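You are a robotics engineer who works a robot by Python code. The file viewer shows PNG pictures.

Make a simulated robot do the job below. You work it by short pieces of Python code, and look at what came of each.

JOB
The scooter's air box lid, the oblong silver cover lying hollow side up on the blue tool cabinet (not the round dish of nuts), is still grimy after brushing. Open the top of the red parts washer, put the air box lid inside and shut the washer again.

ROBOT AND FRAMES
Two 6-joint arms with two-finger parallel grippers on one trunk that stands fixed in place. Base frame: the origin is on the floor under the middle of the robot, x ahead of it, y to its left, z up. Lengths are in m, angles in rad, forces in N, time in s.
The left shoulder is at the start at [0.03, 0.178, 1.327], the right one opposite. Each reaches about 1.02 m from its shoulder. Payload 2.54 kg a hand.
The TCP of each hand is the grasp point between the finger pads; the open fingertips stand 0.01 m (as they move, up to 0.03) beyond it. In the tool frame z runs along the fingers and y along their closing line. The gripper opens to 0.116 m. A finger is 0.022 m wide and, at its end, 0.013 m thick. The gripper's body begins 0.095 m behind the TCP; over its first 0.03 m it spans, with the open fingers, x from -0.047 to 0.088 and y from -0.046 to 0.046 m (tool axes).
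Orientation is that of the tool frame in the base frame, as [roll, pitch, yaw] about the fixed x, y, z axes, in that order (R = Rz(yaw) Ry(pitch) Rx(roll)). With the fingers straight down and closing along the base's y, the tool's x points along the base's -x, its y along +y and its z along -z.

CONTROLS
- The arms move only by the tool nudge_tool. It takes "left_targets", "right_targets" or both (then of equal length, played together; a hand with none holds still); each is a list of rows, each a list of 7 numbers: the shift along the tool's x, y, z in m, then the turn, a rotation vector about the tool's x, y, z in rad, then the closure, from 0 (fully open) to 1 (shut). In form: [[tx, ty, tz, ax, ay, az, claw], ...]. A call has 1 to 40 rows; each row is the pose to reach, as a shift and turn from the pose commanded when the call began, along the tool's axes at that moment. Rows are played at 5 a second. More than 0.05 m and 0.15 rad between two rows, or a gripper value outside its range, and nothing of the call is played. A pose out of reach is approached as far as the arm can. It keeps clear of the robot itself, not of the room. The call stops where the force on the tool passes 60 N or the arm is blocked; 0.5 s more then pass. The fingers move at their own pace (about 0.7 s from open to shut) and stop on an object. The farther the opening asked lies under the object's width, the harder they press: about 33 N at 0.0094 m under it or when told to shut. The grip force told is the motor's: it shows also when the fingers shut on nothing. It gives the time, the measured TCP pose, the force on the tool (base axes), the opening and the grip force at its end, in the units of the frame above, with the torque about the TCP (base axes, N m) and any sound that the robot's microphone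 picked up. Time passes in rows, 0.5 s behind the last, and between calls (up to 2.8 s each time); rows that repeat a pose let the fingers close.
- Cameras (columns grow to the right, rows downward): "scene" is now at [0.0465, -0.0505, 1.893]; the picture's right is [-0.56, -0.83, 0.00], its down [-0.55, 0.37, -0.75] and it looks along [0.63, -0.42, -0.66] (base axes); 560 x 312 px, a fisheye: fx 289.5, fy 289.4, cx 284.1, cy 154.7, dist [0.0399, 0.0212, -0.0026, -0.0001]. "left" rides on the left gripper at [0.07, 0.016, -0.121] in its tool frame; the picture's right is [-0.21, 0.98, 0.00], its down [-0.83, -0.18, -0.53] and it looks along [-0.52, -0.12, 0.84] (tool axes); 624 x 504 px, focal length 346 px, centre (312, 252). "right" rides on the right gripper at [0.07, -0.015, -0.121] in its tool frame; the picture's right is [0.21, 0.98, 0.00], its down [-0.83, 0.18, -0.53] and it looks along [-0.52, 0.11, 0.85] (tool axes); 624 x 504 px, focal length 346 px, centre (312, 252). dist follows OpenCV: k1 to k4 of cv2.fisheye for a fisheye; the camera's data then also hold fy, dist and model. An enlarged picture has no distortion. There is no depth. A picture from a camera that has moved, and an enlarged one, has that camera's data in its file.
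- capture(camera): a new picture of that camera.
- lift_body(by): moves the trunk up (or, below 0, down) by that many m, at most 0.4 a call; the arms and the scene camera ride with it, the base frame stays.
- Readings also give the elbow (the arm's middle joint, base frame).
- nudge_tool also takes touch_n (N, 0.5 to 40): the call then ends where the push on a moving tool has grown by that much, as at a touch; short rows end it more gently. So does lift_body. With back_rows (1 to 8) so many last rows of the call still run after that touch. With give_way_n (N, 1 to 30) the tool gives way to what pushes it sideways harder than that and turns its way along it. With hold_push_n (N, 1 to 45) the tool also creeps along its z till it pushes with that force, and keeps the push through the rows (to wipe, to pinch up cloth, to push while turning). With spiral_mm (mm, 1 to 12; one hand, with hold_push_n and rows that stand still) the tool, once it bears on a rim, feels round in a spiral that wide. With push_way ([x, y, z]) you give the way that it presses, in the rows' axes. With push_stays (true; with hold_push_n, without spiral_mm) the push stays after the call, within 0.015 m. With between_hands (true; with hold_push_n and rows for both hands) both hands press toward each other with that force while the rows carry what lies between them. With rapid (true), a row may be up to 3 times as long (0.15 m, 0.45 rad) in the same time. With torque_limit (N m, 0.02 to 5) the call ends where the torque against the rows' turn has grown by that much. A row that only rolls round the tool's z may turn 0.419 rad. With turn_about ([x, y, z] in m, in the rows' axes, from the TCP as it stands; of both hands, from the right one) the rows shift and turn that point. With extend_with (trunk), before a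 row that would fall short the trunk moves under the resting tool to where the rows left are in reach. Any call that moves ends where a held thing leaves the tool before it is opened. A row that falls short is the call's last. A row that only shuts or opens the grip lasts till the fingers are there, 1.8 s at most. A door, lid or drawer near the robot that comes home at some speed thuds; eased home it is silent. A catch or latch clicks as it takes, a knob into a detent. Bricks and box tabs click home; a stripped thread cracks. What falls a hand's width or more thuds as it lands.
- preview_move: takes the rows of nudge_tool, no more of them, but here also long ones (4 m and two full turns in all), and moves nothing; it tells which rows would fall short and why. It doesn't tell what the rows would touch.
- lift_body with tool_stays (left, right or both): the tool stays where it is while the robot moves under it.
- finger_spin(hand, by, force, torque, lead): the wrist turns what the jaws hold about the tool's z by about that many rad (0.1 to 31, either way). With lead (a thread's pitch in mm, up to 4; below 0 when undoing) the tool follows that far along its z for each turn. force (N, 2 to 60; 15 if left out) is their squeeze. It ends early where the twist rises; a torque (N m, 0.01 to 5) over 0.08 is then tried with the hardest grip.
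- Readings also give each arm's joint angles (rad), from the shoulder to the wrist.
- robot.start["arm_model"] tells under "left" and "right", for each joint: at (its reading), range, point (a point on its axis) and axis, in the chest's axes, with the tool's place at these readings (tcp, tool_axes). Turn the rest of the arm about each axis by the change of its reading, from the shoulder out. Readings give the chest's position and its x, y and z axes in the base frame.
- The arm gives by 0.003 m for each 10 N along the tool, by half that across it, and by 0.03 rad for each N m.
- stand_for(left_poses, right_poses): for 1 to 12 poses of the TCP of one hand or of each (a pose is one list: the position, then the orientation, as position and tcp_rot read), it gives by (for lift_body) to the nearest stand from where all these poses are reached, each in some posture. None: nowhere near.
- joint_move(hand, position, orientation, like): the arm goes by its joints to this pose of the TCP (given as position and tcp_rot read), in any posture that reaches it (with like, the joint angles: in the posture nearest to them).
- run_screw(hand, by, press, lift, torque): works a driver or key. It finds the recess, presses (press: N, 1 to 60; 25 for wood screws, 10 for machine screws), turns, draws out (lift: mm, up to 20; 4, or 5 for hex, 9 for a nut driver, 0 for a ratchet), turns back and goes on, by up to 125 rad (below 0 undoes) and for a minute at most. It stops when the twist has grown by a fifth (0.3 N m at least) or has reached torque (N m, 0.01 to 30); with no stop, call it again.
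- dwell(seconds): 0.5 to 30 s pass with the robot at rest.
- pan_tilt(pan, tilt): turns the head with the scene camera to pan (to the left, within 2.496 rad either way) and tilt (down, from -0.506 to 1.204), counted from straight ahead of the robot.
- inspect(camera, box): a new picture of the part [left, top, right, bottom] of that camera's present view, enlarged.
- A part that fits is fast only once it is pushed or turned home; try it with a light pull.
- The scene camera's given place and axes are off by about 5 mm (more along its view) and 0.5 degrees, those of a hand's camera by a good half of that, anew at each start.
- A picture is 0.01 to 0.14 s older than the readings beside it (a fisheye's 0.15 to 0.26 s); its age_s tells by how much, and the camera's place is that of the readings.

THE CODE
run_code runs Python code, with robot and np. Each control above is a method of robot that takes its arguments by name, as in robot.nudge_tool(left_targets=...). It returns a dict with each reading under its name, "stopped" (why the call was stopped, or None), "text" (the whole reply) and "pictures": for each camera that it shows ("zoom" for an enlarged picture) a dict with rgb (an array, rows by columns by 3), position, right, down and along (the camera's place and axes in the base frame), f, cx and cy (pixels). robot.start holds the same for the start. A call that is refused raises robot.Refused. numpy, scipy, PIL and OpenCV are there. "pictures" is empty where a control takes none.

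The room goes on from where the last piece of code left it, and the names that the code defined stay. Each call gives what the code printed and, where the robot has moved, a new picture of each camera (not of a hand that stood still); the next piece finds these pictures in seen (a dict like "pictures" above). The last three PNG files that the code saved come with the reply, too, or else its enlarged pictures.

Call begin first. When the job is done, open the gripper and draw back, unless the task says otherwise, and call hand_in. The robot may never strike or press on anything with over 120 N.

Request:
begin()

```text
The code runs in /workdir/runs/start0.
time: 0.0
left_position: [0.489, -0.0429, 1.3662]
left_tcp_rot: [3.14, -0.002, 3.141]
left_ft_force: [-0.2, -0.8, -1.6]
left_torque: [-0.02, 0.04, -0.04]
left_gripper_width: 0.1161
left_grip_force: 0.0
left_joint angles: [-0.447, 0.241, 0.0, 1.744, 0.0, 1.569, 0.447]
left_elbow: [0.1052, 0.1429, 1.6711]
right_position: [0.3867, -0.4275, 1.4469]
right_tcp_rot: [3.141, -0.001, 3.141]
right_ft_force: [0.0, 0.1, -0.9]
right_torque: [0.0, 0.01, -0.02]
right_gripper_width: 0.1163
right_grip_force: 0.0
right_joint angles: [0.611, 0.016, 0.0, 1.525, 0.0, 1.569, -0.611]
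right_elbow: [0.0366, -0.1815, 1.6798]
trunk travel left (down, up): [-0.375, 0.165]
chest position: [0.0027, -0.0013, 1.326]
chest axes: [[1.0, 0.0, -0.0022], [0.0, 1.0, 0.0011], [0.0022, -0.0011, 1.0]]
head pan, tilt: [-0.59, 0.716]
at 0 s; pictures: scene, right, left
```

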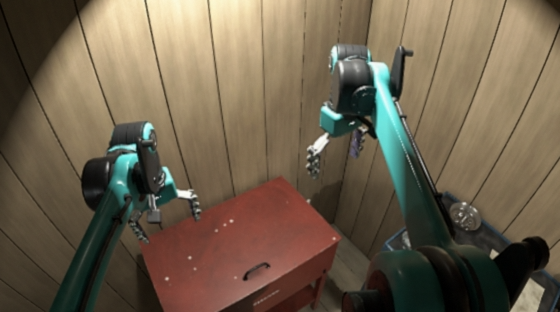

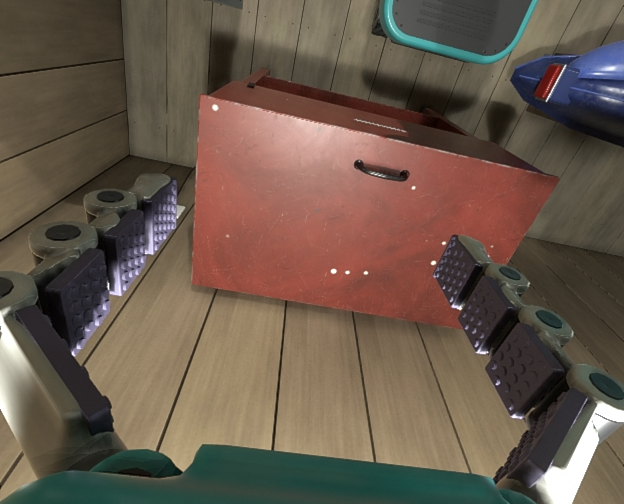

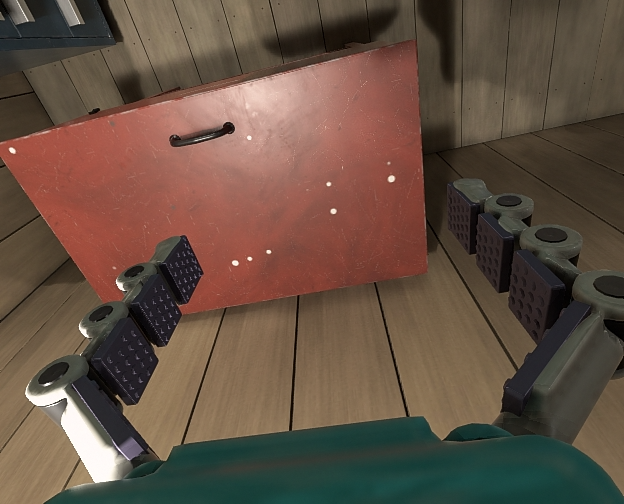

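```python
import json
for k,v in robot.start.items():
    if k not in ('pictures','text'): print(k, v)
for c,p in robot.start['pictures'].items():
    print(c,{k:v for k,v in p.items() if k!='rgb'})
from PIL import Image
def save(p,name,scale=1):
    im=Image.fromarray(p['rgb'] if isinstance(p,dict) else p)
    if scale!=1: im=im.resize((int(im.width*scale),int(im.height*scale)),Image.LANCZOS)
    im.save(name)
S0=robot.start['pictures']
r=robot.pan_tilt(pan=-1.5,tilt=0.8)
print(r['text'])
S1=robot.capture(camera='scene')['pictures']['scene']
save(S1,'s1.png',2)
```

```text
stopped None
time 0.0
left_position [0.489, -0.0429, 1.3662]
left_tcp_rot [3.14, -0.002, 3.141]
left_ft_force [-0.2, -0.8, -1.6]
left_torque [-0.02, 0.04, -0.04]
left_gripper_width 0.1161
left_grip_force 0.0
left_joint angles [-0.447, 0.241, 0.0, 1.744, 0.0, 1.569, 0.447]
left_elbow [0.1052, 0.1429, 1.6711]
right_position [0.3867, -0.4275, 1.4469]
right_tcp_rot [3.141, -0.001, 3.141]
right_ft_force [0.0, 0.1, -0.9]
right_torque [0.0, 0.01, -0.02]
right_gripper_width 0.1163
right_grip_force 0.0
right_joint angles [0.611, 0.016, 0.0, 1.525, 0.0, 1.569, -0.611]
right_elbow [0.0366, -0.1815, 1.6798]
trunk travel left (down, up) [-0.375, 0.165]
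chest position [0.0027, -0.0013, 1.326]
chest axes [[1.0, 0.0, -0.0022], [0.0, 1.0, 0.0011], [0.0022, -0.0011, 1.0]]
head pan, tilt [-0.59, 0.716]
arm_model {'left': {'at': [-0.4468, 0.24051, 0.0, 1.74428, -0.00035, 1.56957, 0.4468], 'range': [[-2.25147, 2.25147], [-0.90757, 1.46608], [0.0, 0.0], [0.48869, 2.9147], [-2.86234, 2.86234], [-2.00713, 2.00713], [-3.00197, 3.00197]], 'point': [[0.0275, 0.1794, -0.1626], [0.0271, 0.1796, 0.0012], [0.0497, 0.1688, 0.1043], [0.1023, 0.1436, 0.3448], [0.3924, 0.0046, 0.2892], [0.4826, -0.0386, 0.2895], [0.4828, -0.0387, 0.2245]], 'axis': [[-0.0022, 0.0011, 1.0], [0.0, 0.0, 0.0], [0.0, 0.0, 0.0], [0.0, 0.0, 0.0], [-0.9018, 0.4321, -0.0024], [0.4321, 0.9018, 0.0003], [-0.0035, 0.0013, 1.0]], 'slides': [False, False, False, False, False, False, False], 'tcp': [0.4834, -0.0389, 0.0445], 'tool_axes': [[-1.0, 0.0, -0.0035], [0.0, 1.0, -0.0013], [0.0035, -0.0013, -1.0]]}, 'right': {'at': [0.61121, 0.01553, 0.0, 1.52542, 0.00052, 1.56957, -0.61139], 'range': [[-2.25147, 2.25147], [-0.90757, 1.46608], [0.0, 0.0], [0.48869, 2.9147], [-2.86234, 2.86234], [-2.00713, 2.00713], [-3.00197, 3.00197]], 'point': [[0.0275, -0.1768, -0.1622], [0.0271, -0.1766, 0.0016], [0.0282, -0.1775, 0.1076], [0.0308, -0.1794, 0.3551], [0.2978, -0.3665, 0.3708], [0.3797, -0.4239, 0.371], [0.3799, -0.424, 0.306]], 'axis': [[0.0022, -0.0011, -1.0], [0.0, 0.0, 0.0], [0.0, 0.0, 0.0], [0.0, 0.0, 0.0], [0.8189, -0.5739, 0.0024], [0.5739, 0.8189, 0.0008], [0.0034, -0.0014, -1.0]], 'slides': [False, False, False, False, False, False, False], 'tcp': [0.3805, -0.4242, 0.126], 'tool_axes': [[-1.0, 0.0, -0.0034], [0.0, 1.0, -0.0014], [0.0034, -0.0014, -1.0]]}}
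scene {'position': array([ 0.0465, -0.0505,  1.893 ]), 'right': array([-5.562e-01, -8.310e-01,  3.000e-04]), 'down': array([-0.5473,  0.366 , -0.7527]), 'along': array([ 0.6254, -0.4188, -0.6584]), 'f': 289.5, 'cx': 284.1, 'cy': 154.7, 'fy': 289.4, 'dist': array([ 0.0399,  0.0212, -0.0026, -0.0001]), 'model': 'fisheye', 'age_s': 0.159}
right {'position': array([ 0.3159, -0.4438,  1.5693]), 'right': array([-2.137e-01,  9.769e-01,  5.000e-04]), 'down': array([0.8259, 0.1804, 0.5342]), 'along': array([ 0.5218,  0.1146, -0.8454]), 'f': 345.6, 'cx': 312.0, 'cy': 252.0, 'age_s': 0.066}
left {'position': array([ 0.4183, -0.0272,  1.487 ]), 'right': array([0.2141, 0.9768, 0.0035]), 'down': array([ 0.8268, -0.1832,  0.5317]), 'along': array([ 0.52  , -0.111 , -0.8469]), 'f': 345.6, 'cx': 312.0, 'cy': 252.0, 'age_s': 0.078}
time: 1.6
left_position: [0.489, -0.0429, 1.3661]
left_tcp_rot: [3.14, -0.002, 3.141]
left_ft_force: [0.5, -0.6, 0.2]
left_torque: [0.0, -0.02, -0.01]
left_gripper_width: 0.1161
left_grip_force: 0.0
left_joint angles: [-0.447, 0.241, 0.0, 1.744, 0.0, 1.571, 0.447]
left_elbow: [0.1052, 0.1429, 1.6711]
right_position: [0.3865, -0.4279, 1.4471]
right_tcp_rot: [3.141, -0.001, 3.141]
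right_ft_force: [-0.1, 0.4, -0.2]
right_torque: [-0.02, 0.02, -0.01]
right_gripper_width: 0.1163
right_grip_force: 0.2
right_joint angles: [0.613, 0.017, 0.0, 1.525, 0.0, 1.571, -0.613]
right_elbow: [0.0376, -0.1835, 1.6794]
trunk travel left (down, up): [-0.375, 0.165]
chest position: [0.0027, -0.0013, 1.326]
chest axes: [[1.0, 0.0, -0.0022], [0.0, 1.0, 0.0012], [0.0022, -0.0012, 1.0]]
head pan, tilt: [-1.497, 0.799]
at 2 s; pictures: scene, s1.png
```

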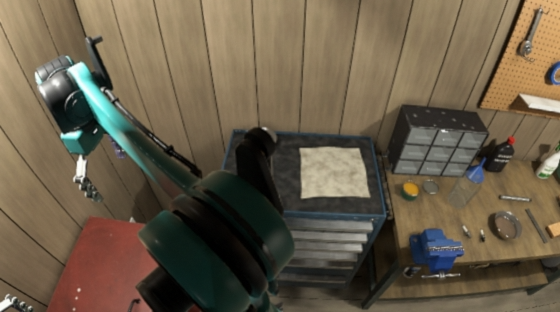

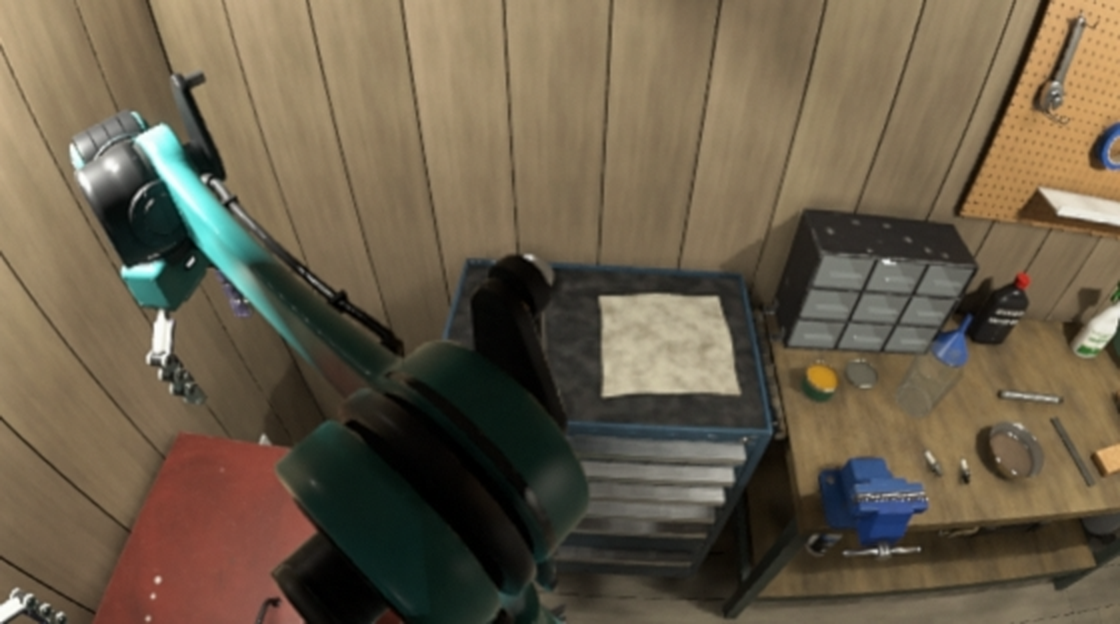

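```python
import cv2
from scipy.spatial.transform import Rotation as Rot
np.set_printoptions(precision=4,suppress=True)
def ray(p,u,v):
    if p.get('model')=='fisheye':
        K=np.array([[p['f'],0,p['cx']],[0,p['fy'],p['cy']],[0,0,1.]])
        x,y=cv2.fisheye.undistortPoints(np.array([[[u,v]]],float),K,np.array(p['dist'],float)).ravel()
    else:
        x=(u-p['cx'])/p['f']; y=(v-p['cy'])/p['f']
    d=np.array(p['right'])*x+np.array(p['down'])*y+np.array(p['along'])
    return np.array(p['position'],float), d/np.linalg.norm(d)
def proj(p,X):
    d=np.array(X)-p['position']; c=np.array([d@p['right'],d@p['down'],d@p['along']])
    if p.get('model')=='fisheye':
        K=np.array([[p['f'],0,p['cx']],[0,p['fy'],p['cy']],[0,0,1.]])
        return cv2.fisheye.distortPoints(np.array([[c[:2]/c[2]]]),K,np.array(p['dist'],float)).ravel()
    return np.array([p['cx']+p['f']*c[0]/c[2],p['cy']+p['f']*c[1]/c[2]])
def tri(*obs):
    A=np.zeros((3,3));b=np.zeros(3);rs=[]
    for p,u,v in obs:
        o,d=ray(p,u,v);M=np.eye(3)-np.outer(d,d);A+=M;b+=M@o;rs.append((o,M))
    X=np.linalg.solve(A,b)
    return X,max(np.linalg.norm(M@(X-o)) for o,M in rs)
def onz(p,u,v,z):
    o,d=ray(p,u,v);return o+d*(z-o[2])/d[2]
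R0,L0,C0=S0['right'],S0['left'],S0['scene']
for n,a,b in [('FL',(558,177),(416,41)),('dot',(215,107),(12,150)),('dot2',(413,187),(249,138)),('d3',(333,271),(235,263)),('d4',(366,273),(268,252)),('d5',(433,263),(333,211)),('hR',(360,163),(174,140)),('hL',(406,175),(229,127))]:
    print(n,tri((R0,*a),(L0,*b)))
save(R0['rgb'][130:210,330:440],'a.png',8);save(L0['rgb'][95:175,150:260],'b.png',8)
```

```text
FL (array([0.4602, 0.1339, 0.8486]), np.float64(0.0015410162226127345))
dot (array([ 0.4753, -0.6029,  0.8462]), np.float64(0.000363446030975671))
dot2 (array([ 0.5458, -0.1679,  0.8566]), np.float64(0.0007996484966113042))
d3 (array([ 0.8001, -0.2826,  0.8538]), np.float64(0.0014895486355287794))
d4 (array([ 0.7838, -0.2014,  0.8609]), np.float64(0.0012368719439432264))
d5 (array([ 0.7195, -0.048 ,  0.8601]), np.float64(0.0014126126135630477))
hR (array([ 0.5187, -0.2973,  0.8618]), np.float64(0.0016350480417727919))
hL (array([ 0.5203, -0.1948,  0.8634]), np.float64(0.00033723862802890705))
at 2 s; pictures: a.png, b.png
```

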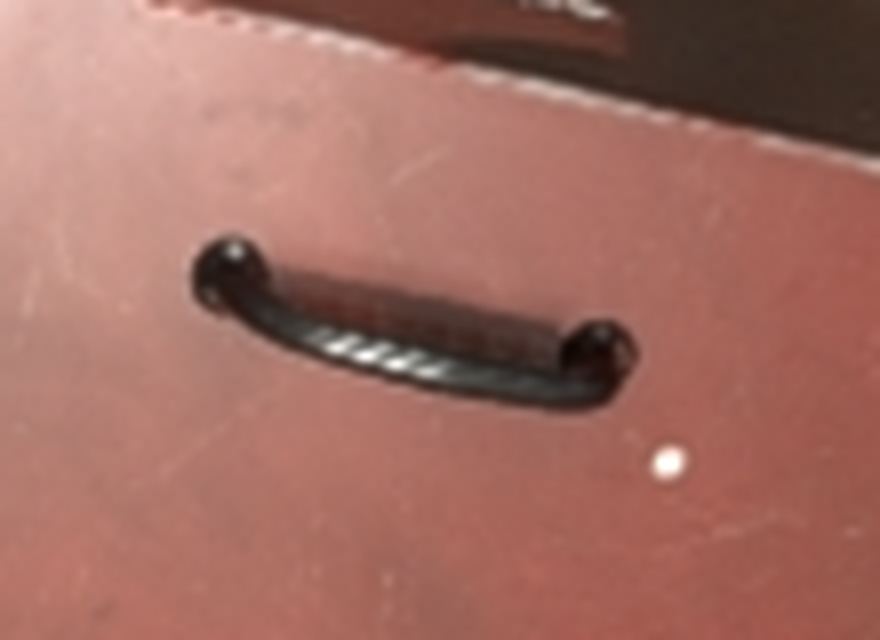

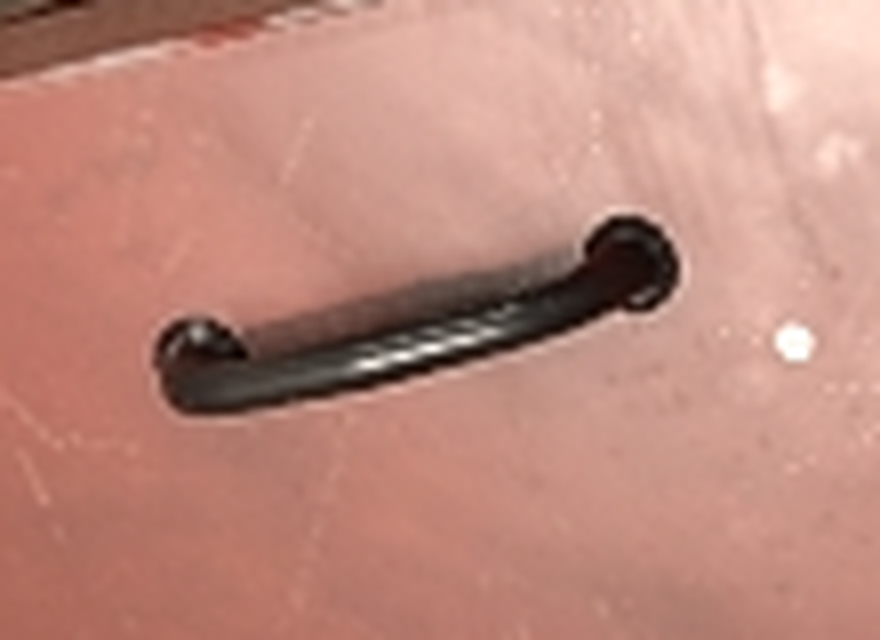

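```python
for n,p,uv in [('FR',R0,(200,96)),('BR',R0,(192,285)),('FL',R0,(558,177)),('FL',L0,(416,41)),('BL',L0,(428,272)),('B',L0,(200,312)),('B',R0,(450,327))]:
    print(n,onz(p,*uv,0.855))
for n,uv in [('c_farL',(234,130)),('c_farR',(372,137)),('c_nearR',(386,215)),('near',(284,213)),('dish',(264,134))]:
    print(n,[onz(S1,*uv,z) for z in (0.9,1.0)])
for n,uv in [('c_farL',(445,192)),('dish',(464,213))]:
    print(n,[onz(C0,*uv,z) for z in (0.9,1.0)])
print(tri((S1,234,130),(C0,445,192)))
r=robot.pan_tilt(pan=-1.0,tilt=0.9)
S2=robot.capture(camera='scene')['pictures']['scene']
save(S2,'s1.png',2)
save(C0,'s0.png',2)
```

```text
FR [ 0.4594 -0.6301  0.855 ]
BR [ 0.9226 -0.6302  0.855 ]
FL [0.4575 0.1292 0.855 ]
FL [0.4613 0.132  0.855 ]
BL [0.9144 0.1328 0.855 ]
B [ 0.9152 -0.4114  0.855 ]
B [0.919  0.0889 0.855 ]
c_farL [array([ 0.322 , -1.1993,  0.9   ]), array([ 0.2874, -1.0863,  1.    ])]
c_farR [array([-0.3994, -1.2014,  0.9   ]), array([-0.3609, -1.0882,  1.    ])]
c_nearR [array([-0.3961, -0.7253,  0.9   ]), array([-0.3579, -0.6604,  1.    ])]
near [array([ 0.0243, -0.7143,  0.9   ]), array([ 0.0198, -0.6505,  1.    ])]
dish [array([ 0.1607, -1.1787,  0.9   ]), array([ 0.1424, -1.0678,  1.    ])]
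c_farL [array([ 0.3138, -1.1881,  0.9   ]), array([ 0.2869, -1.0735,  1.    ])]
dish [array([ 0.1721, -1.1543,  0.9   ]), array([ 0.1595, -1.0431,  1.    ])]
(array([ 0.297 , -1.1169,  0.9675]), np.float64(0.0040749150947576))
at 3 s; pictures: scene, s1.png, s0.png
```

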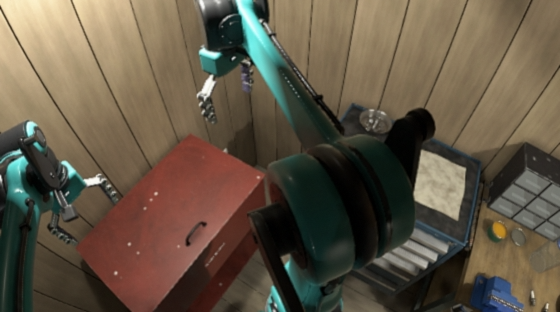

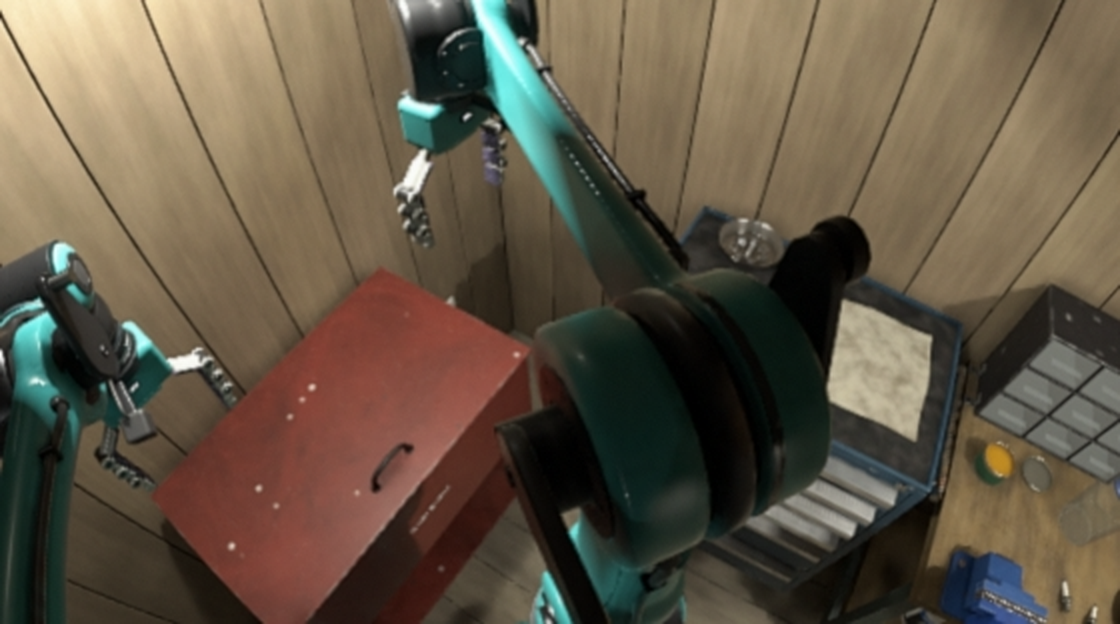

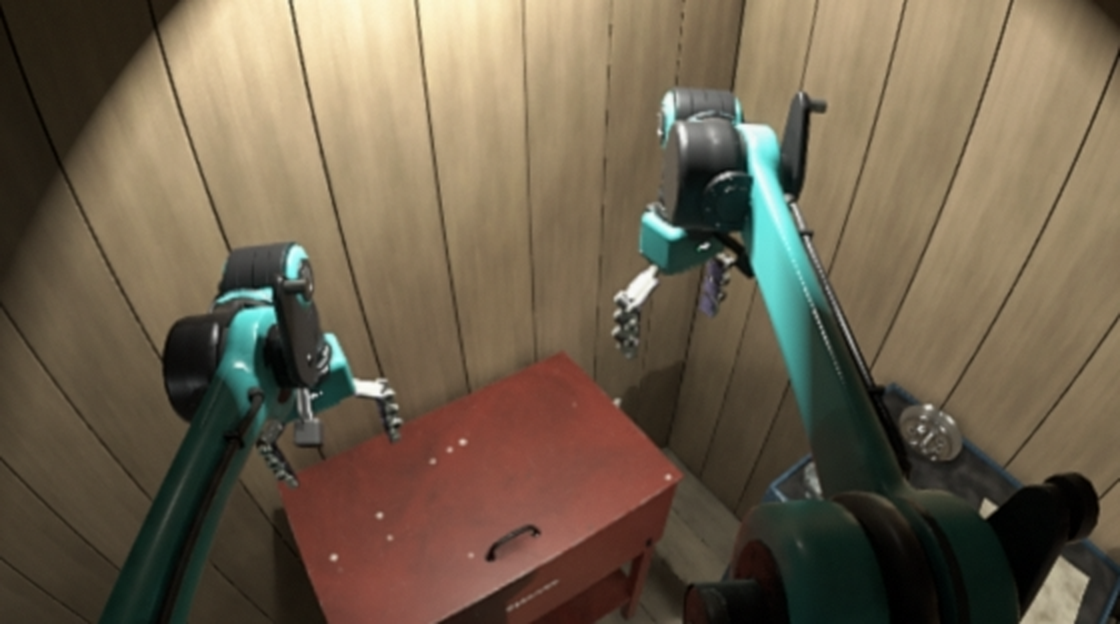

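```python
ST=dict(r)
def upd(r):
    for k,v in r.items():
        if k not in('pictures','text'): ST[k]=v
    return r
def pose(h):
    return np.array(ST[h+'_position'],float),Rot.from_euler('xyz',ST[h+'_tcp_rot'])
def Rdown(yaw):  # fingers down; yaw=0: tool x = -X
    return Rot.from_euler('z',yaw)*Rot.from_euler('xyz',[np.pi,0,np.pi])
CL={'left':0.,'right':0.}
def rows_for(h,way,step=0.03,astep=0.1,start=None):
    p0,R0_=start or pose(h)
    rows=[];pp,RR=p0,R0_;cl=CL[h]
    for w in way:
        p=np.array(w[0],float) if w[0] is not None else pp
        R=w[1] if w[1] is not None else RR
        c=w[2] if len(w)>2 else cl
        dv=(RR.inv()*R).as_rotvec()
        n=max(1,int(np.ceil(np.linalg.norm(p-pp)/step-1e-6)),int(np.ceil(np.linalg.norm(dv)/astep-1e-6)))
        for i in range(1,n+1):
            t=i/n;q=pp+(p-pp)*t;Q=RR*Rot.from_rotvec(dv*t)
            rows.append([*map(float,R0_.inv().apply(q-p0)),*map(float,(R0_.inv()*Q).as_rotvec()),float(c)])
        pp,RR,cl=p,R,c
    return rows
def show(r,h):
    print('t',r.get('time'),'stopped',r.get('stopped'))
    for k in('position','tcp_rot','ft_force','torque','gripper_width','grip_force','joint angles','elbow'):
        print('  ',k,r.get(h+'_'+k),end=';')
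    print()
    known=('time','left_','right_','trunk travel','chest ','head pan')
    for l in r['text'].split('\n'):
        if not l.startswith(known): print('  >>',l)
def go(h,way,step=0.03,astep=0.1,quiet=False,**kw):
    rows=rows_for(h,way,step,astep)
    r=upd(robot.nudge_tool(**{h+'_targets':rows},**kw));CL[h]=rows[-1][6]
    if not quiet: show(r,h)
    return r
def prev(h,way,step=0.03,astep=0.1):
    rows=rows_for(h,way,step,astep)
    r=robot.preview_move(**{h+'_targets':rows});print(len(rows),r['text']);return r
way=[([0.36,-0.60,1.40],Rdown(-0.6)),([0.20,-0.82,1.30],Rdown(-1.3))]
prev('right',way)
```

```text
17 every row is in reach
at 3 s; pictures: scene
```

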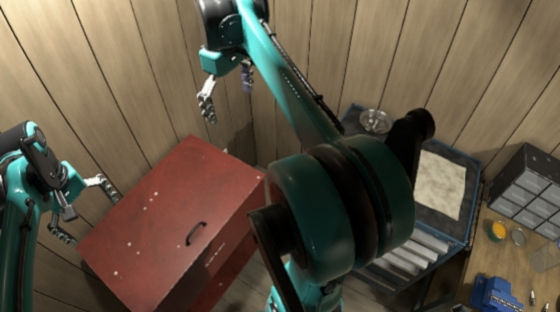

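```python
go('right',way)
```

```text
t 7.0 stopped None
   position [0.1992, -0.8177, 1.3025];   tcp_rot [3.141, 0.0, 1.844];   ft_force [-0.5, -0.6, 0.0];   torque [0.0, -0.02, -0.04];   gripper_width 0.1163;   grip_force 0.0;   joint angles [1.316, 0.721, 0.0, 1.703, 0.002, 1.567, -0.017];   elbow [0.0895, -0.4056, 1.5914];
  >> right joints allow a turn about the tool's z of: [2.967, -2.967]
at 7 s; pictures: scene, right
```

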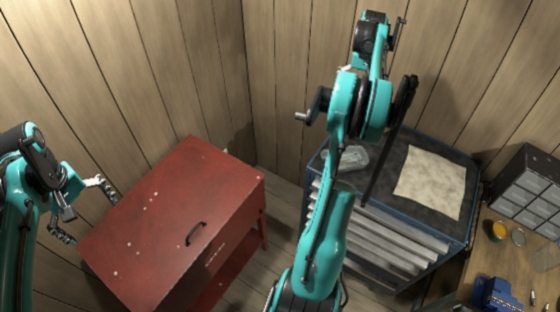

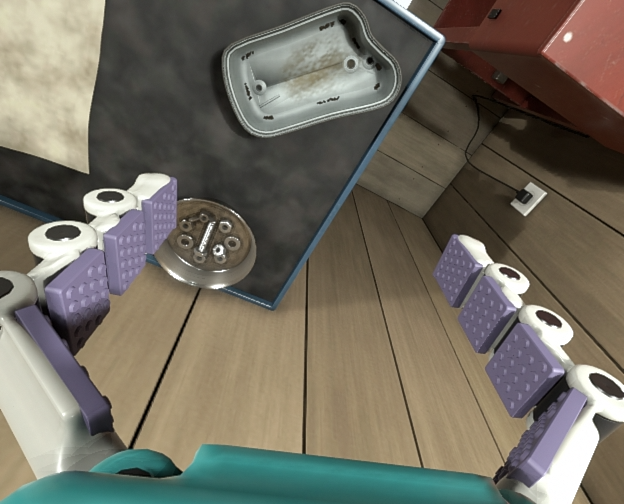

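```python
A1=seen['right']
Z1=robot.inspect(camera='right',box=[200,0,420,160])['pictures']['zoom']
save(Z1,'z1.png')
go('right',[([0.12,-0.72,1.22],Rdown(-1.57))])
A2=robot.capture(camera='right')['pictures']['right']
```

```text
t 9.4 stopped None
   position [0.1216, -0.7204, 1.2203];   tcp_rot [-3.141, 0.002, 1.57];   ft_force [0.4, -0.5, 0.2];   torque [0.02, -0.04, -0.03];   gripper_width 0.1163;   grip_force 0.0;   joint angles [1.407, 0.494, 0.0, 2.119, 0.0, 1.566, 0.164];   elbow [0.0566, -0.3441, 1.6391];
  >> right joints allow a turn about the tool's z of: [2.793, -3.142]
at 9 s; pictures: scene, right, z1.png
```

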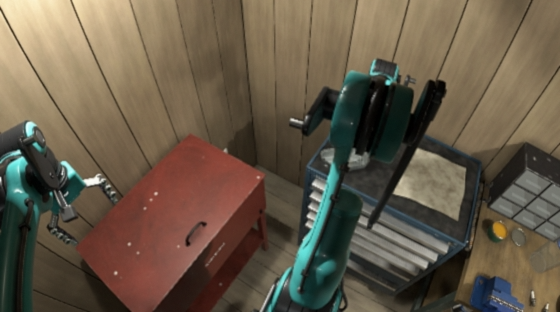

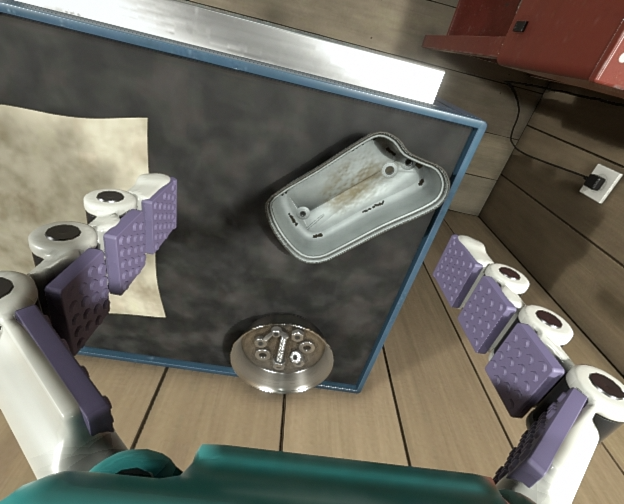

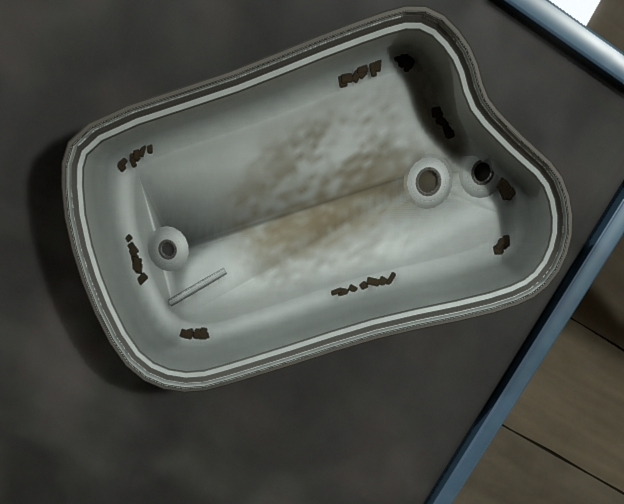

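```python
Z2=robot.inspect(camera='right',box=[250,115,460,285])['pictures']['zoom']
save(Z2,'z2.png')
print('cab corner near',tri((A1,443,40),(A2,485,124)))
print('cab corner far',tri((A1,274,308),(A2,359,391)))
print('cloth corner',tri((A1,89,174),(A2,165,318)))
print('boss1',tri((A1,259,87),(A2,304,213)))
print('boss2',tri((A1,350,64),(A2,390,170)))
```

```text
cab corner near (array([ 0.2979, -0.6902,  0.9673]), np.float64(0.00034095670138493636))
cab corner far (array([ 0.2957, -1.1391,  0.969 ]), np.float64(0.00039276646488069043))
cloth corner (array([-0.0281, -1.0407,  0.966 ]), np.float64(8.414936221076409e-05))
boss1 (array([ 0.135 , -0.8315,  0.9656]), np.float64(0.0009719021353441003))
boss2 (array([ 0.2189, -0.7593,  0.9634]), np.float64(0.0007877073246684266))
at 9 s; pictures: z2.png
```

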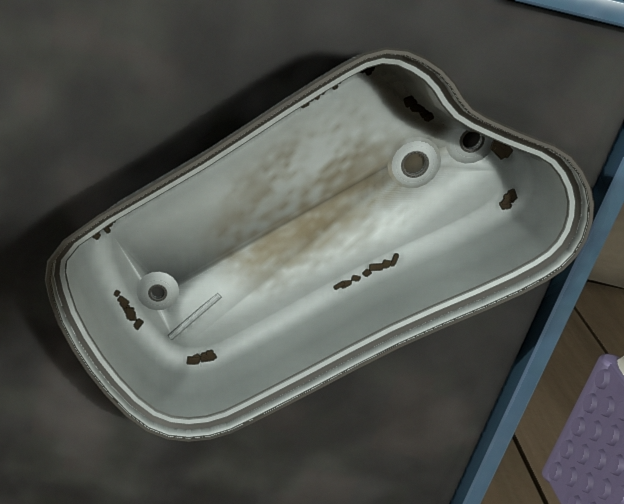

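```python
def ortho(p,z,x0,x1,y0,y1,res=0.0005):
    xs=np.arange(x0,x1,res);ys=np.arange(y1,y0,-res)
    X,Y=np.meshgrid(xs,ys);D=np.stack([X,Y,np.full_like(X,z)],-1)-p['position']
    a=D@p['along'];u=p['cx']+p['f']*(D@p['right'])/a;v=p['cy']+p['f']*(D@p['down'])/a
    return cv2.remap(p['rgb'],u.astype(np.float32),v.astype(np.float32),cv2.INTER_LINEAR)
box=(0.06,0.32,-0.92,-0.68)
ims=[]
for z in (0.99,1.0,1.01,1.02):
    a=ortho(Z1,z,*box);b=ortho(Z2,z,*box)
    ga=cv2.cvtColor(a,cv2.COLOR_RGB2GRAY);gb=cv2.cvtColor(b,cv2.COLOR_RGB2GRAY)
    ims.append(np.stack([ga,gb,gb],-1))
save(np.vstack([np.hstack(ims[:2]),np.hstack(ims[2:])]),'o.png')
```

```text
at 9 s; pictures: o.png
```

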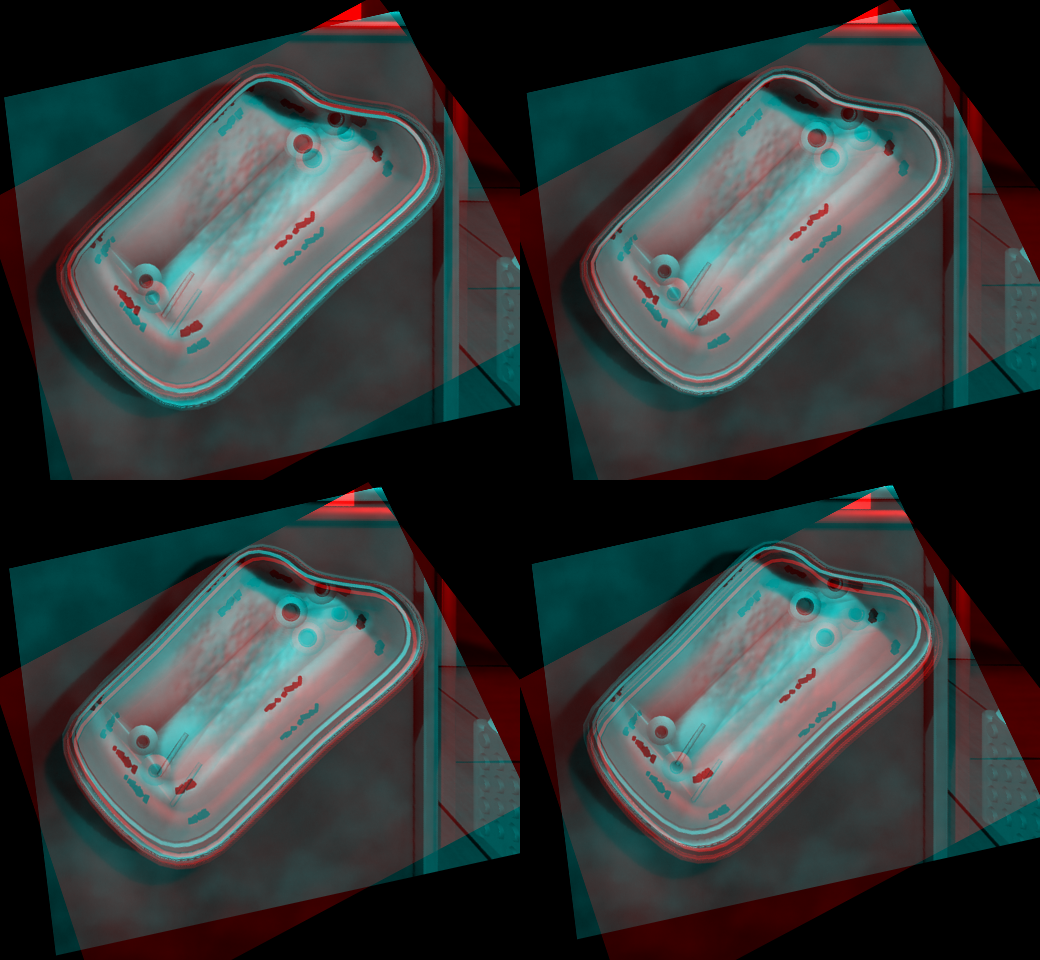

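```python
print('wall',onz(L0,440,152,0),onz(L0,620,116,0))
def Rh(lean):  # left hand: closing in the x-z plane, fingers leaning forward by lean
    return Rot.from_euler('y',-lean)*Rdown(-np.pi/2)
print(Rh(0.5).as_matrix())
way=[([0.47,-0.22,1.08],Rh(0.4))]
prev('left',way)
```

```text
wall [0.954  0.4248 0.    ] [0.9626 1.1472 0.    ]
[[-0.      0.8776  0.4794]
 [ 1.      0.      0.    ]
 [-0.      0.4794 -0.8776]]
17 every row is in reach
at 9 s; pictures: scene
```

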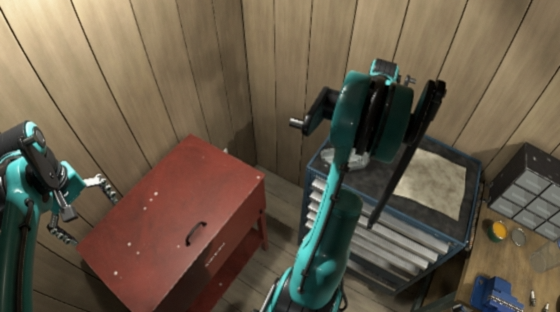

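```python
go('left',way)
B1=robot.capture(camera='left')['pictures']['left']
r=upd(robot.pan_tilt(pan=-0.45,tilt=0.85))
```

```text
t 14.0 stopped None
   position [0.47, -0.2213, 1.0798];   tcp_rot [2.74, 0.0, 1.571];   ft_force [-0.2, 0.6, -0.3];   torque [-0.01, 0.0, 0.02];   gripper_width 0.1161;   grip_force 0.1;   joint angles [-0.857, 0.768, 0.0, 2.567, -0.311, 1.307, -0.672];   elbow [0.193, -0.0065, 1.5821];
  >> left joints allow a turn about the tool's z of: [2.269, -3.665]
at 15 s; pictures: scene, left
```

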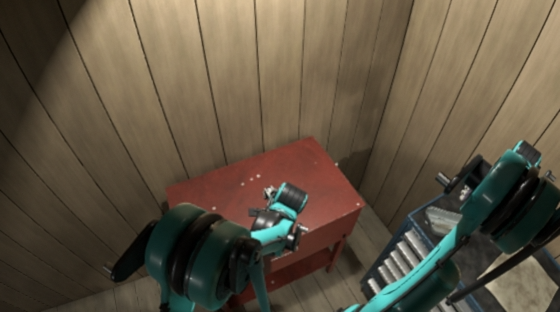

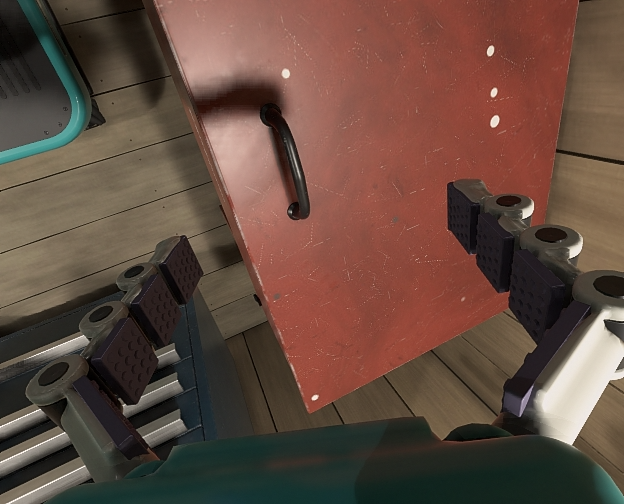

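```python
ZB1=robot.inspect(camera='left',box=[215,90,375,230])['pictures']['zoom'];save(ZB1,'z1.png')
way=[([0.46,-0.245,0.97],Rh(0.85))]
r=prev('left',way)
if 'every row' in r['text']:
    go('left',way)
    B2=robot.capture(camera='left')['pictures']['left']
    u,v=proj(B2,[0.52,-0.245,0.875]);print(u,v)
    ZB2=robot.inspect(camera='left',box=[int(u-120),int(v-100),int(u+120),int(v+100)])['pictures']['zoom'];save(ZB2,'z2.png')
```

```text
5 left hand would fall short: row 5 (row 5: joint 3 at its end (1 is at the shoulder); short by 0.019 m and 0.07 rad; the last pose is in reach with the trunk moved by -0.05 m; with extend_with the robot looks for a place from which the rows are in reach)
at 15 s; pictures: scene, z1.png
```

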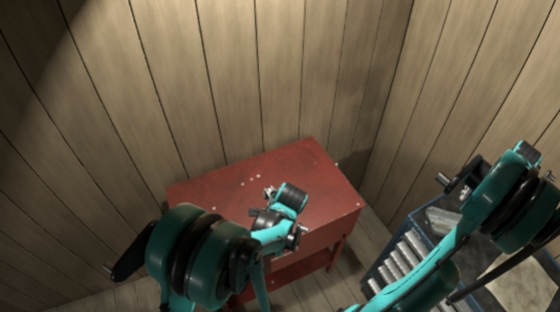

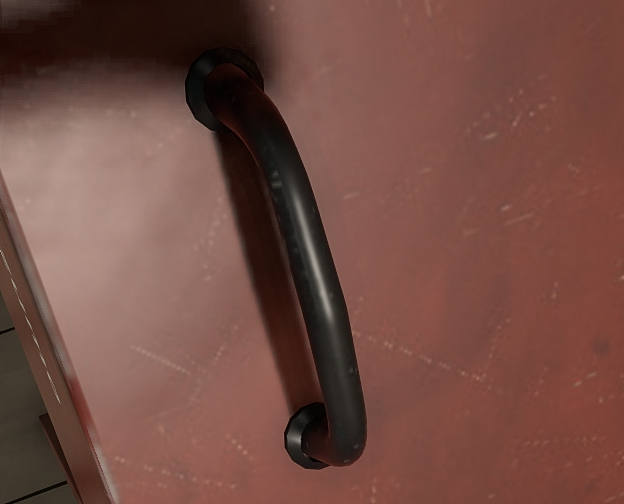

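```python
print('footL',tri((ZB1,224,89),(L0,229,127.7),(R0,404.7,174.5)))
print('footR',tri((ZB1,312,435),(L0,175.3,140.5),(R0,358.8,164.3)))
print('dot2',tri((B1,286,73.5),(L0,249,138),(R0,413.3,187.8)))
print('dot',tri((B1,315,397.5),(L0,12,150),(R0,215,107)))
print('d3',tri((B1,494.5,121.5),(L0,235,263),(R0,333.3,271)))
print('FR',tri((B1,309,413),(R0,200,96)))
def onx(p,u,v,x):
    o,d=ray(p,u,v);return o+d*(x-o[0])/d[0]
for uv in [(290,200),(335,215),(298,265),(340,265),(311,330),(353,330)]:
    print(uv,onx(ZB1,*uv,0.519))
H=np.array([0.92,-0.245,0.85])
def arc(th,P0=np.array([0.52,-0.245,0.885])):
    return H+Rot.from_euler('y',th).apply(P0-H)
def P(p,R): return [*map(float,p),*map(float,R.as_euler('xyz'))]
for th in (0,20,40,50,60,70,80,85):
    t=np.radians(th);out=[]
    for lean in (45,20,0,-20):
        try:
            r=robot.stand_for(left_poses=[P(arc(t),Rh(np.radians(lean)))]);out.append(r.get('by'))
        except robot.Refused as e: out.append(str(e))
    print(th,arc(t),out)
print(r['text'])
```

```text
footL (array([ 0.5209, -0.1995,  0.8652]), np.float64(0.005881968090691484))
footR (array([ 0.5203, -0.2994,  0.8659]), np.float64(0.004985386436403716))
dot2 (array([ 0.5453, -0.1708,  0.8642]), np.float64(0.005688147087650496))
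dot (array([ 0.4742, -0.5977,  0.8619]), np.float64(0.006517954030460104))
d3 (array([ 0.7941, -0.2839,  0.8644]), np.float64(0.005631141151672946))
FR (array([ 0.4587, -0.6275,  0.8657]), np.float64(0.00142227467003869))
(290, 200) [ 0.519  -0.2253  0.9116]
(335, 215) [ 0.519  -0.2233  0.9423]
(298, 265) [ 0.519  -0.2428  0.9044]
(340, 265) [ 0.519  -0.2354  0.9377]
(311, 330) [ 0.519  -0.2609  0.9011]
(353, 330) [ 0.519  -0.2514  0.9359]
0 [ 0.52  -0.245  0.885] [0.0, 0.0, -0.2, -0.2]
20 [ 0.5561 -0.245   1.0197] [0.0, 0.0, 0.0, None]
40 [ 0.6361 -0.245   1.1339] [0.0, 0.0, 0.1, None]
50 [ 0.6897 -0.245   1.1789] [0.0, 0.0, None, None]
60 [ 0.7503 -0.245   1.2139] [0.0, None, None, None]
70 [ 0.8161 -0.245   1.2378] [None, None, None, None]
80 [ 0.885 -0.245  1.25 ] [None, None, None, None]
85 [ 0.92   -0.245   1.2515] [None, None, None, None]
by: None
at 15 s; pictures: scene
```

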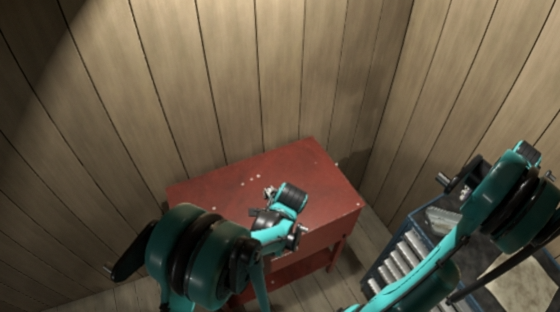

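```python
r=upd(robot.lift_body(by=-0.10,tool_stays='both'));show(r,'left');show(r,'right')
way=[([0.46,-0.245,0.98],Rh(0.8))]
r=prev('left',way)
if 'every row' in r['text']:
    go('left',way)
    B2=robot.capture(camera='left')['pictures']['left']
    u,v=proj(B2,[0.52,-0.245,0.88]);print(u,v)
    ZB2=robot.inspect(camera='left',box=[int(u-120),int(v-100),int(u+120),int(v+100)])['pictures']['zoom'];save(ZB2,'z2.png')
```

```text
t 17.6 stopped None
   position [0.4696, -0.2208, 1.0809];   tcp_rot [2.739, 0.003, 1.571];   ft_force [0.1, 0.3, 0.9];   torque [0.0, 0.02, -0.03];   gripper_width 0.1161;   grip_force 0.1;   joint angles [-0.857, 0.543, 0.0, 2.314, -0.311, 1.307, -0.672];   elbow [0.1512, 0.0409, 1.5305];
t 17.6 stopped None
   position [0.1215, -0.7199, 1.2212];   tcp_rot [-3.141, 0.002, 1.57];   ft_force [1.0, 0.9, -0.2];   torque [0.0, 0.04, 0.0];   gripper_width 0.1163;   grip_force 0.1;   joint angles [1.407, 0.377, 0.0, 1.836, 0.0, 1.566, 0.164];   elbow [0.0513, -0.3039, 1.5521];
4 every row is in reach
t 19.1 stopped None
   position [0.4616, -0.2423, 0.9805];   tcp_rot [2.339, -0.002, 1.571];   ft_force [-0.2, 0.4, 0.8];   torque [0.02, 0.0, -0.03];   gripper_width 0.1161;   grip_force 0.0;   joint angles [-1.026, 0.862, 0.0, 2.763, -0.724, 1.189, -0.398];   elbow [0.1685, -0.0512, 1.4568];
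  >> left joints allow a turn about the tool's z of: [2.618, -3.316]
268.50331701343123 172.24213529564338
at 19 s; pictures: scene, left, z2.png
```

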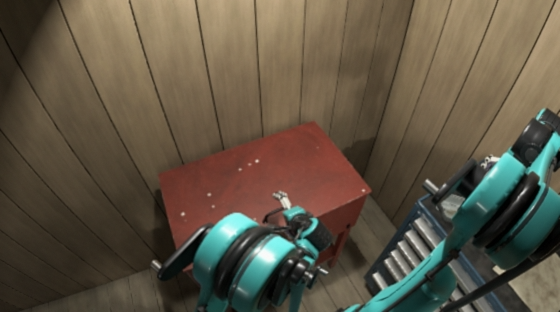

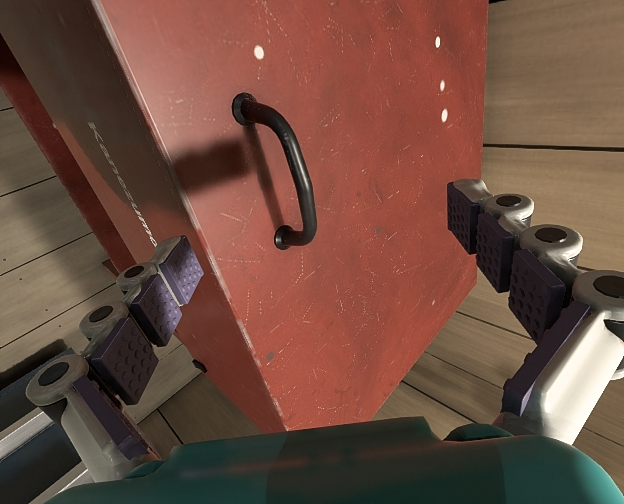

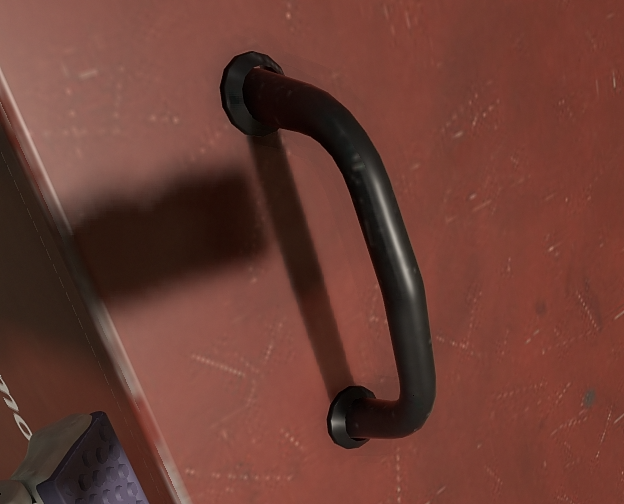

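```python
from scipy.optimize import least_squares
def blob(p,u,v,r=7):
    g=p['rgb'][:,:,1].astype(float)+p['rgb'][:,:,2]
    u0,v0=int(round(u)),int(round(v));w=g[max(0,v0-r):v0+r+1,max(0,u0-r):u0+r+1]
    w=np.clip(w-(np.median(w)+w.max())/2*0.9,0,None);Y,X=np.mgrid[max(0,v0-r):v0+r+1,max(0,u0-r):u0+r+1]
    return (w*X).sum()/w.sum()+0.5,(w*Y).sum()/w.sum()+0.5
obs={'dot2':[('l',L0,249,138),('l',B1,286,73),('l',B2,259,52),('r',R0,413,187)],
'dot':[('l',L0,12,150),('l',B1,315,397),('r',R0,215,107)],
'd3':[('l',L0,235,263),('l',B1,494,121),('l',B2,444,116),('r',R0,333,271)],
'd3b':[('l',L0,250,259),('l',B1,494,92),('l',B2,442,86),('r',R0,347,272)],
'd4':[('l',L0,268,252),('l',B1,490,50),('l',B2,437,42),('r',R0,366,273)],
'd5':[('l',L0,333,211),('r',R0,433,263)]}
obs={k:[(c,p,*blob(p,u,v)) for c,p,u,v in o] for k,o in obs.items()}
obs['footL']=[('l',ZB1,224,89),('l',ZB2,252,93),('l',L0,229,127.9),('r',R0,404.7,174.5)]
obs['footR']=[('l',ZB1,312,435),('l',ZB2,352,417),('l',L0,175.3,140.5),('r',R0,358.8,164.3)]
def corr(p,e,base=None):
    b=base or p
    M=np.stack([b['right'],b['down'],b['along']],1)
    dR=Rot.from_rotvec(M@e[3:]);q=dict(p);q['position']=p['position']+M@e[:3]
    for k in('right','down','along'): q[k]=dR.apply(p[k])
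    return q
basep={id(ZB1):B1,id(ZB2):B2}
names=list(obs)
X0=np.concatenate([tri(*[(p,u,v) for c,p,u,v in obs[k]])[0] for k in names])
def res(x):
    E={'l':x[:6],'r':x[6:12]};o=[]
    for i,k in enumerate(names):
        X=x[12+3*i:15+3*i]
        for c,p,u,v in obs[k]:
            o+=list((proj(corr(p,E[c],basep.get(id(p))),X)-[u,v])*346/p['f']/0.6)
    o+=list(x[:12]/np.array([.003]*3+[.005]*3+[.003]*3+[.005]*3))
    return np.array(o)
s=least_squares(res,np.r_[np.zeros(12),X0]);print(np.sqrt(np.mean(s.fun**2)),s.x[:12])
EL,ER=s.x[:6],s.x[6:12]
for i,k in enumerate(names): print(k,s.x[12+3*i:15+3*i])
xh=s.x[12+3*names.index('footL')]
q=corr(ZB2,EL,B2)
for uv in [(345,180),(388,170),(372,250),(415,245),(392,320),(428,310),(399,370),(435,370)]:
    print(uv,onx(q,*uv,xh))
for uv in [(368,210),(392,247),(410,315)]:
    print('mid',uv,onx(q,*uv,xh))
```

```text
0.5715055236522333 [-0.0021  0.0025 -0.0065  0.0049 -0.0056 -0.0052  0.0009 -0.0001  0.0021
  0.0019  0.0024 -0.0032]
dot2 [ 0.5389 -0.1716  0.873 ]
dot [ 0.4704 -0.5949  0.8717]
d3 [ 0.7869 -0.2823  0.8712]
d3b [ 0.7827 -0.2482  0.8715]
d4 [ 0.7738 -0.2035  0.872 ]
d5 [ 0.7103 -0.052   0.8715]
footL [ 0.5155 -0.2003  0.8727]
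footR [ 0.5152 -0.299   0.8734]
(345, 180) [ 0.5155 -0.222   0.9014]
(388, 170) [ 0.5155 -0.2192  0.9184]
(372, 250) [ 0.5155 -0.2401  0.9049]
(415, 245) [ 0.5155 -0.2374  0.9218]
(392, 320) [ 0.5155 -0.2599  0.9057]
(428, 310) [ 0.5155 -0.2548  0.9211]
(399, 370) [ 0.5155 -0.2757  0.9032]
(435, 370) [ 0.5155 -0.2727  0.9183]
mid (368, 210) [ 0.5155 -0.2294  0.9074]
mid (392, 247) [ 0.5155 -0.2387  0.9131]
mid (410, 315) [ 0.5155 -0.2573  0.9136]
at 19 s; pictures: none, as the robot has not moved
```

```python
zt=0.872
for n,p,e,uv in [('FR',R0,ER,(200,96)),('BR',R0,ER,(192,285)),('FL',R0,ER,(558,177)),('FL',L0,EL,(416,41)),('BL',L0,EL,(428,272)),('B',L0,EL,(200,312)),('B',B1,EL,(566,80)),('B',B2,EL,(485,100)),('F',B2,EL,(150,120)),('F',B1,EL,(195,110))]:
    print(n,onz(corr(p,e),*uv,zt))
H=np.array([0.905,-0.25,0.865]);P0=np.array([0.515,-0.25,0.912])
def arc(th,P=None): return H+Rot.from_euler('y',th).apply((P0 if P is None else P)-H)
def Rg(lean,side): return Rot.from_euler('y',-lean)*Rot.from_euler('x',-side)*Rdown(-np.pi/2)
d=np.radians
for side in (0,15,30):
  for th in (40,45,50,55,60):
    out=[]
    for rel in (40,50,60,70,80):
        out.append(robot.stand_for(left_poses=[P(arc(d(th)),Rg(d(rel-th),d(side)))]).get('by'))
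    print(side,th,arc(d(th)),out)
```

```text
FR [ 0.4557 -0.6235  0.872 ]
BR [ 0.9058 -0.6216  0.872 ]
FL [0.4509 0.1154 0.872 ]
FL [0.4545 0.1235 0.872 ]
BL [0.8972 0.1242 0.872 ]
B [ 0.9014 -0.4097  0.872 ]
B [ 0.8989 -0.2631  0.872 ]
B [ 0.9009 -0.2936  0.872 ]
F [ 0.4549 -0.1892  0.872 ]
F [ 0.4533 -0.1803  0.872 ]
0 40 [ 0.6365 -0.25    1.1517] [None, 0.1, 0.1, 0.1, 0.0]
0 45 [ 0.6625 -0.25    1.174 ] [None, None, 0.1, 0.1, 0.1]
0 50 [ 0.6903 -0.25    1.194 ] [None, None, None, 0.2, 0.1]
0 55 [ 0.7198 -0.25    1.2114] [None, None, None, None, 0.2]
0 60 [ 0.7507 -0.25    1.2262] [None, None, None, None, None]
15 40 [ 0.6365 -0.25    1.1517] [0.1, 0.1, 0.1, 0.0, 0.0]
15 45 [ 0.6625 -0.25    1.174 ] [None, 0.1, 0.1, 0.1, 0.1]
15 50 [ 0.6903 -0.25    1.194 ] [None, None, 0.2, 0.1, 0.1]
15 55 [ 0.7198 -0.25    1.2114] [None, None, None, 0.2, 0.2]
15 60 [ 0.7507 -0.25    1.2262] [None, None, None, None, 0.2]
30 40 [ 0.6365 -0.25    1.1517] [0.1, 0.1, 0.0, 0.0, 0.0]
30 45 [ 0.6625 -0.25    1.174 ] [0.1, 0.1, 0.1, 0.1, 0.0]
30 50 [ 0.6903 -0.25    1.194 ] [None, 0.1, 0.1, 0.1, 0.1]
30 55 [ 0.7198 -0.25    1.2114] [None, None, 0.2, 0.1, 0.1]
30 60 [ 0.7507 -0.25    1.2262] [None, None, None, None, 0.2]
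at 19 s; pictures: scene
```

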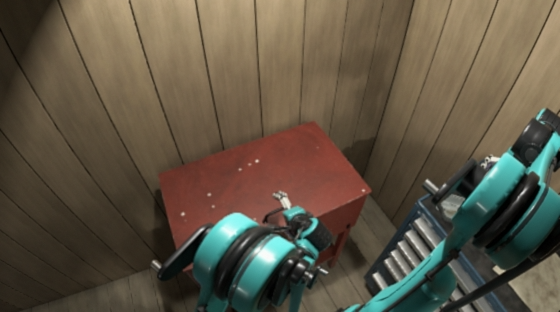

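```python
H=np.array([0.902,-0.25,0.865])
G0=Rg(d(45),d(25));zt_=G0.apply([0,0,1]);print(G0.as_matrix())
way=[(P0-0.07*zt_+[0,0,0.005],G0,0.62)]
r=prev('left',way)
if 'every row' in r['text']: go('left',way)
def look(h,cam,target,up=[0,0,1]):
    # tool pose so that the camera sits at cam and looks at target (picture up ~ up)
    s=-1 if h=='right' else 1
    cpos=np.array([0.07,0.0155*s,-0.121]);al=np.array([-0.52,-0.115*s,0.846]);dn=np.array([-0.83,-0.18*s,-0.53])
    a=np.array(target,float)-cam;a/=np.linalg.norm(a);dw=-np.array(up,float);dw-=a*(dw@a);dw/=np.linalg.norm(dw)
    R,_=Rot.align_vectors([a,dw],[al,dn])
    return np.array(cam)-R.apply(cpos),R
p,R=look('right',np.array([0.42,-0.66,1.10]),[0.52,-0.25,0.92]);print(p,R.as_matrix())
print(robot.stand_for(right_poses=[P(p,R)])['text'])
```

```text
[[ 0.2988  0.7071  0.6409]
 [ 0.9063  0.     -0.4226]
 [-0.2988  0.7071 -0.6409]]
5 left hand would fall short: row 4, 5 (row 4: joint 3 at its end (1 is at the shoulder); short by 0.009 m and 0.105 rad; the last pose is in reach with the trunk moved by -0.1 m; with extend_with the robot looks for a place from which the rows are in reach)
[ 0.451  -0.533   1.0481] [[ 0.171   0.9575  0.2323]
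 [-0.1983 -0.1975  0.9601]
 [ 0.9651 -0.2102  0.1561]]
by: None
at 19 s; pictures: scene
```

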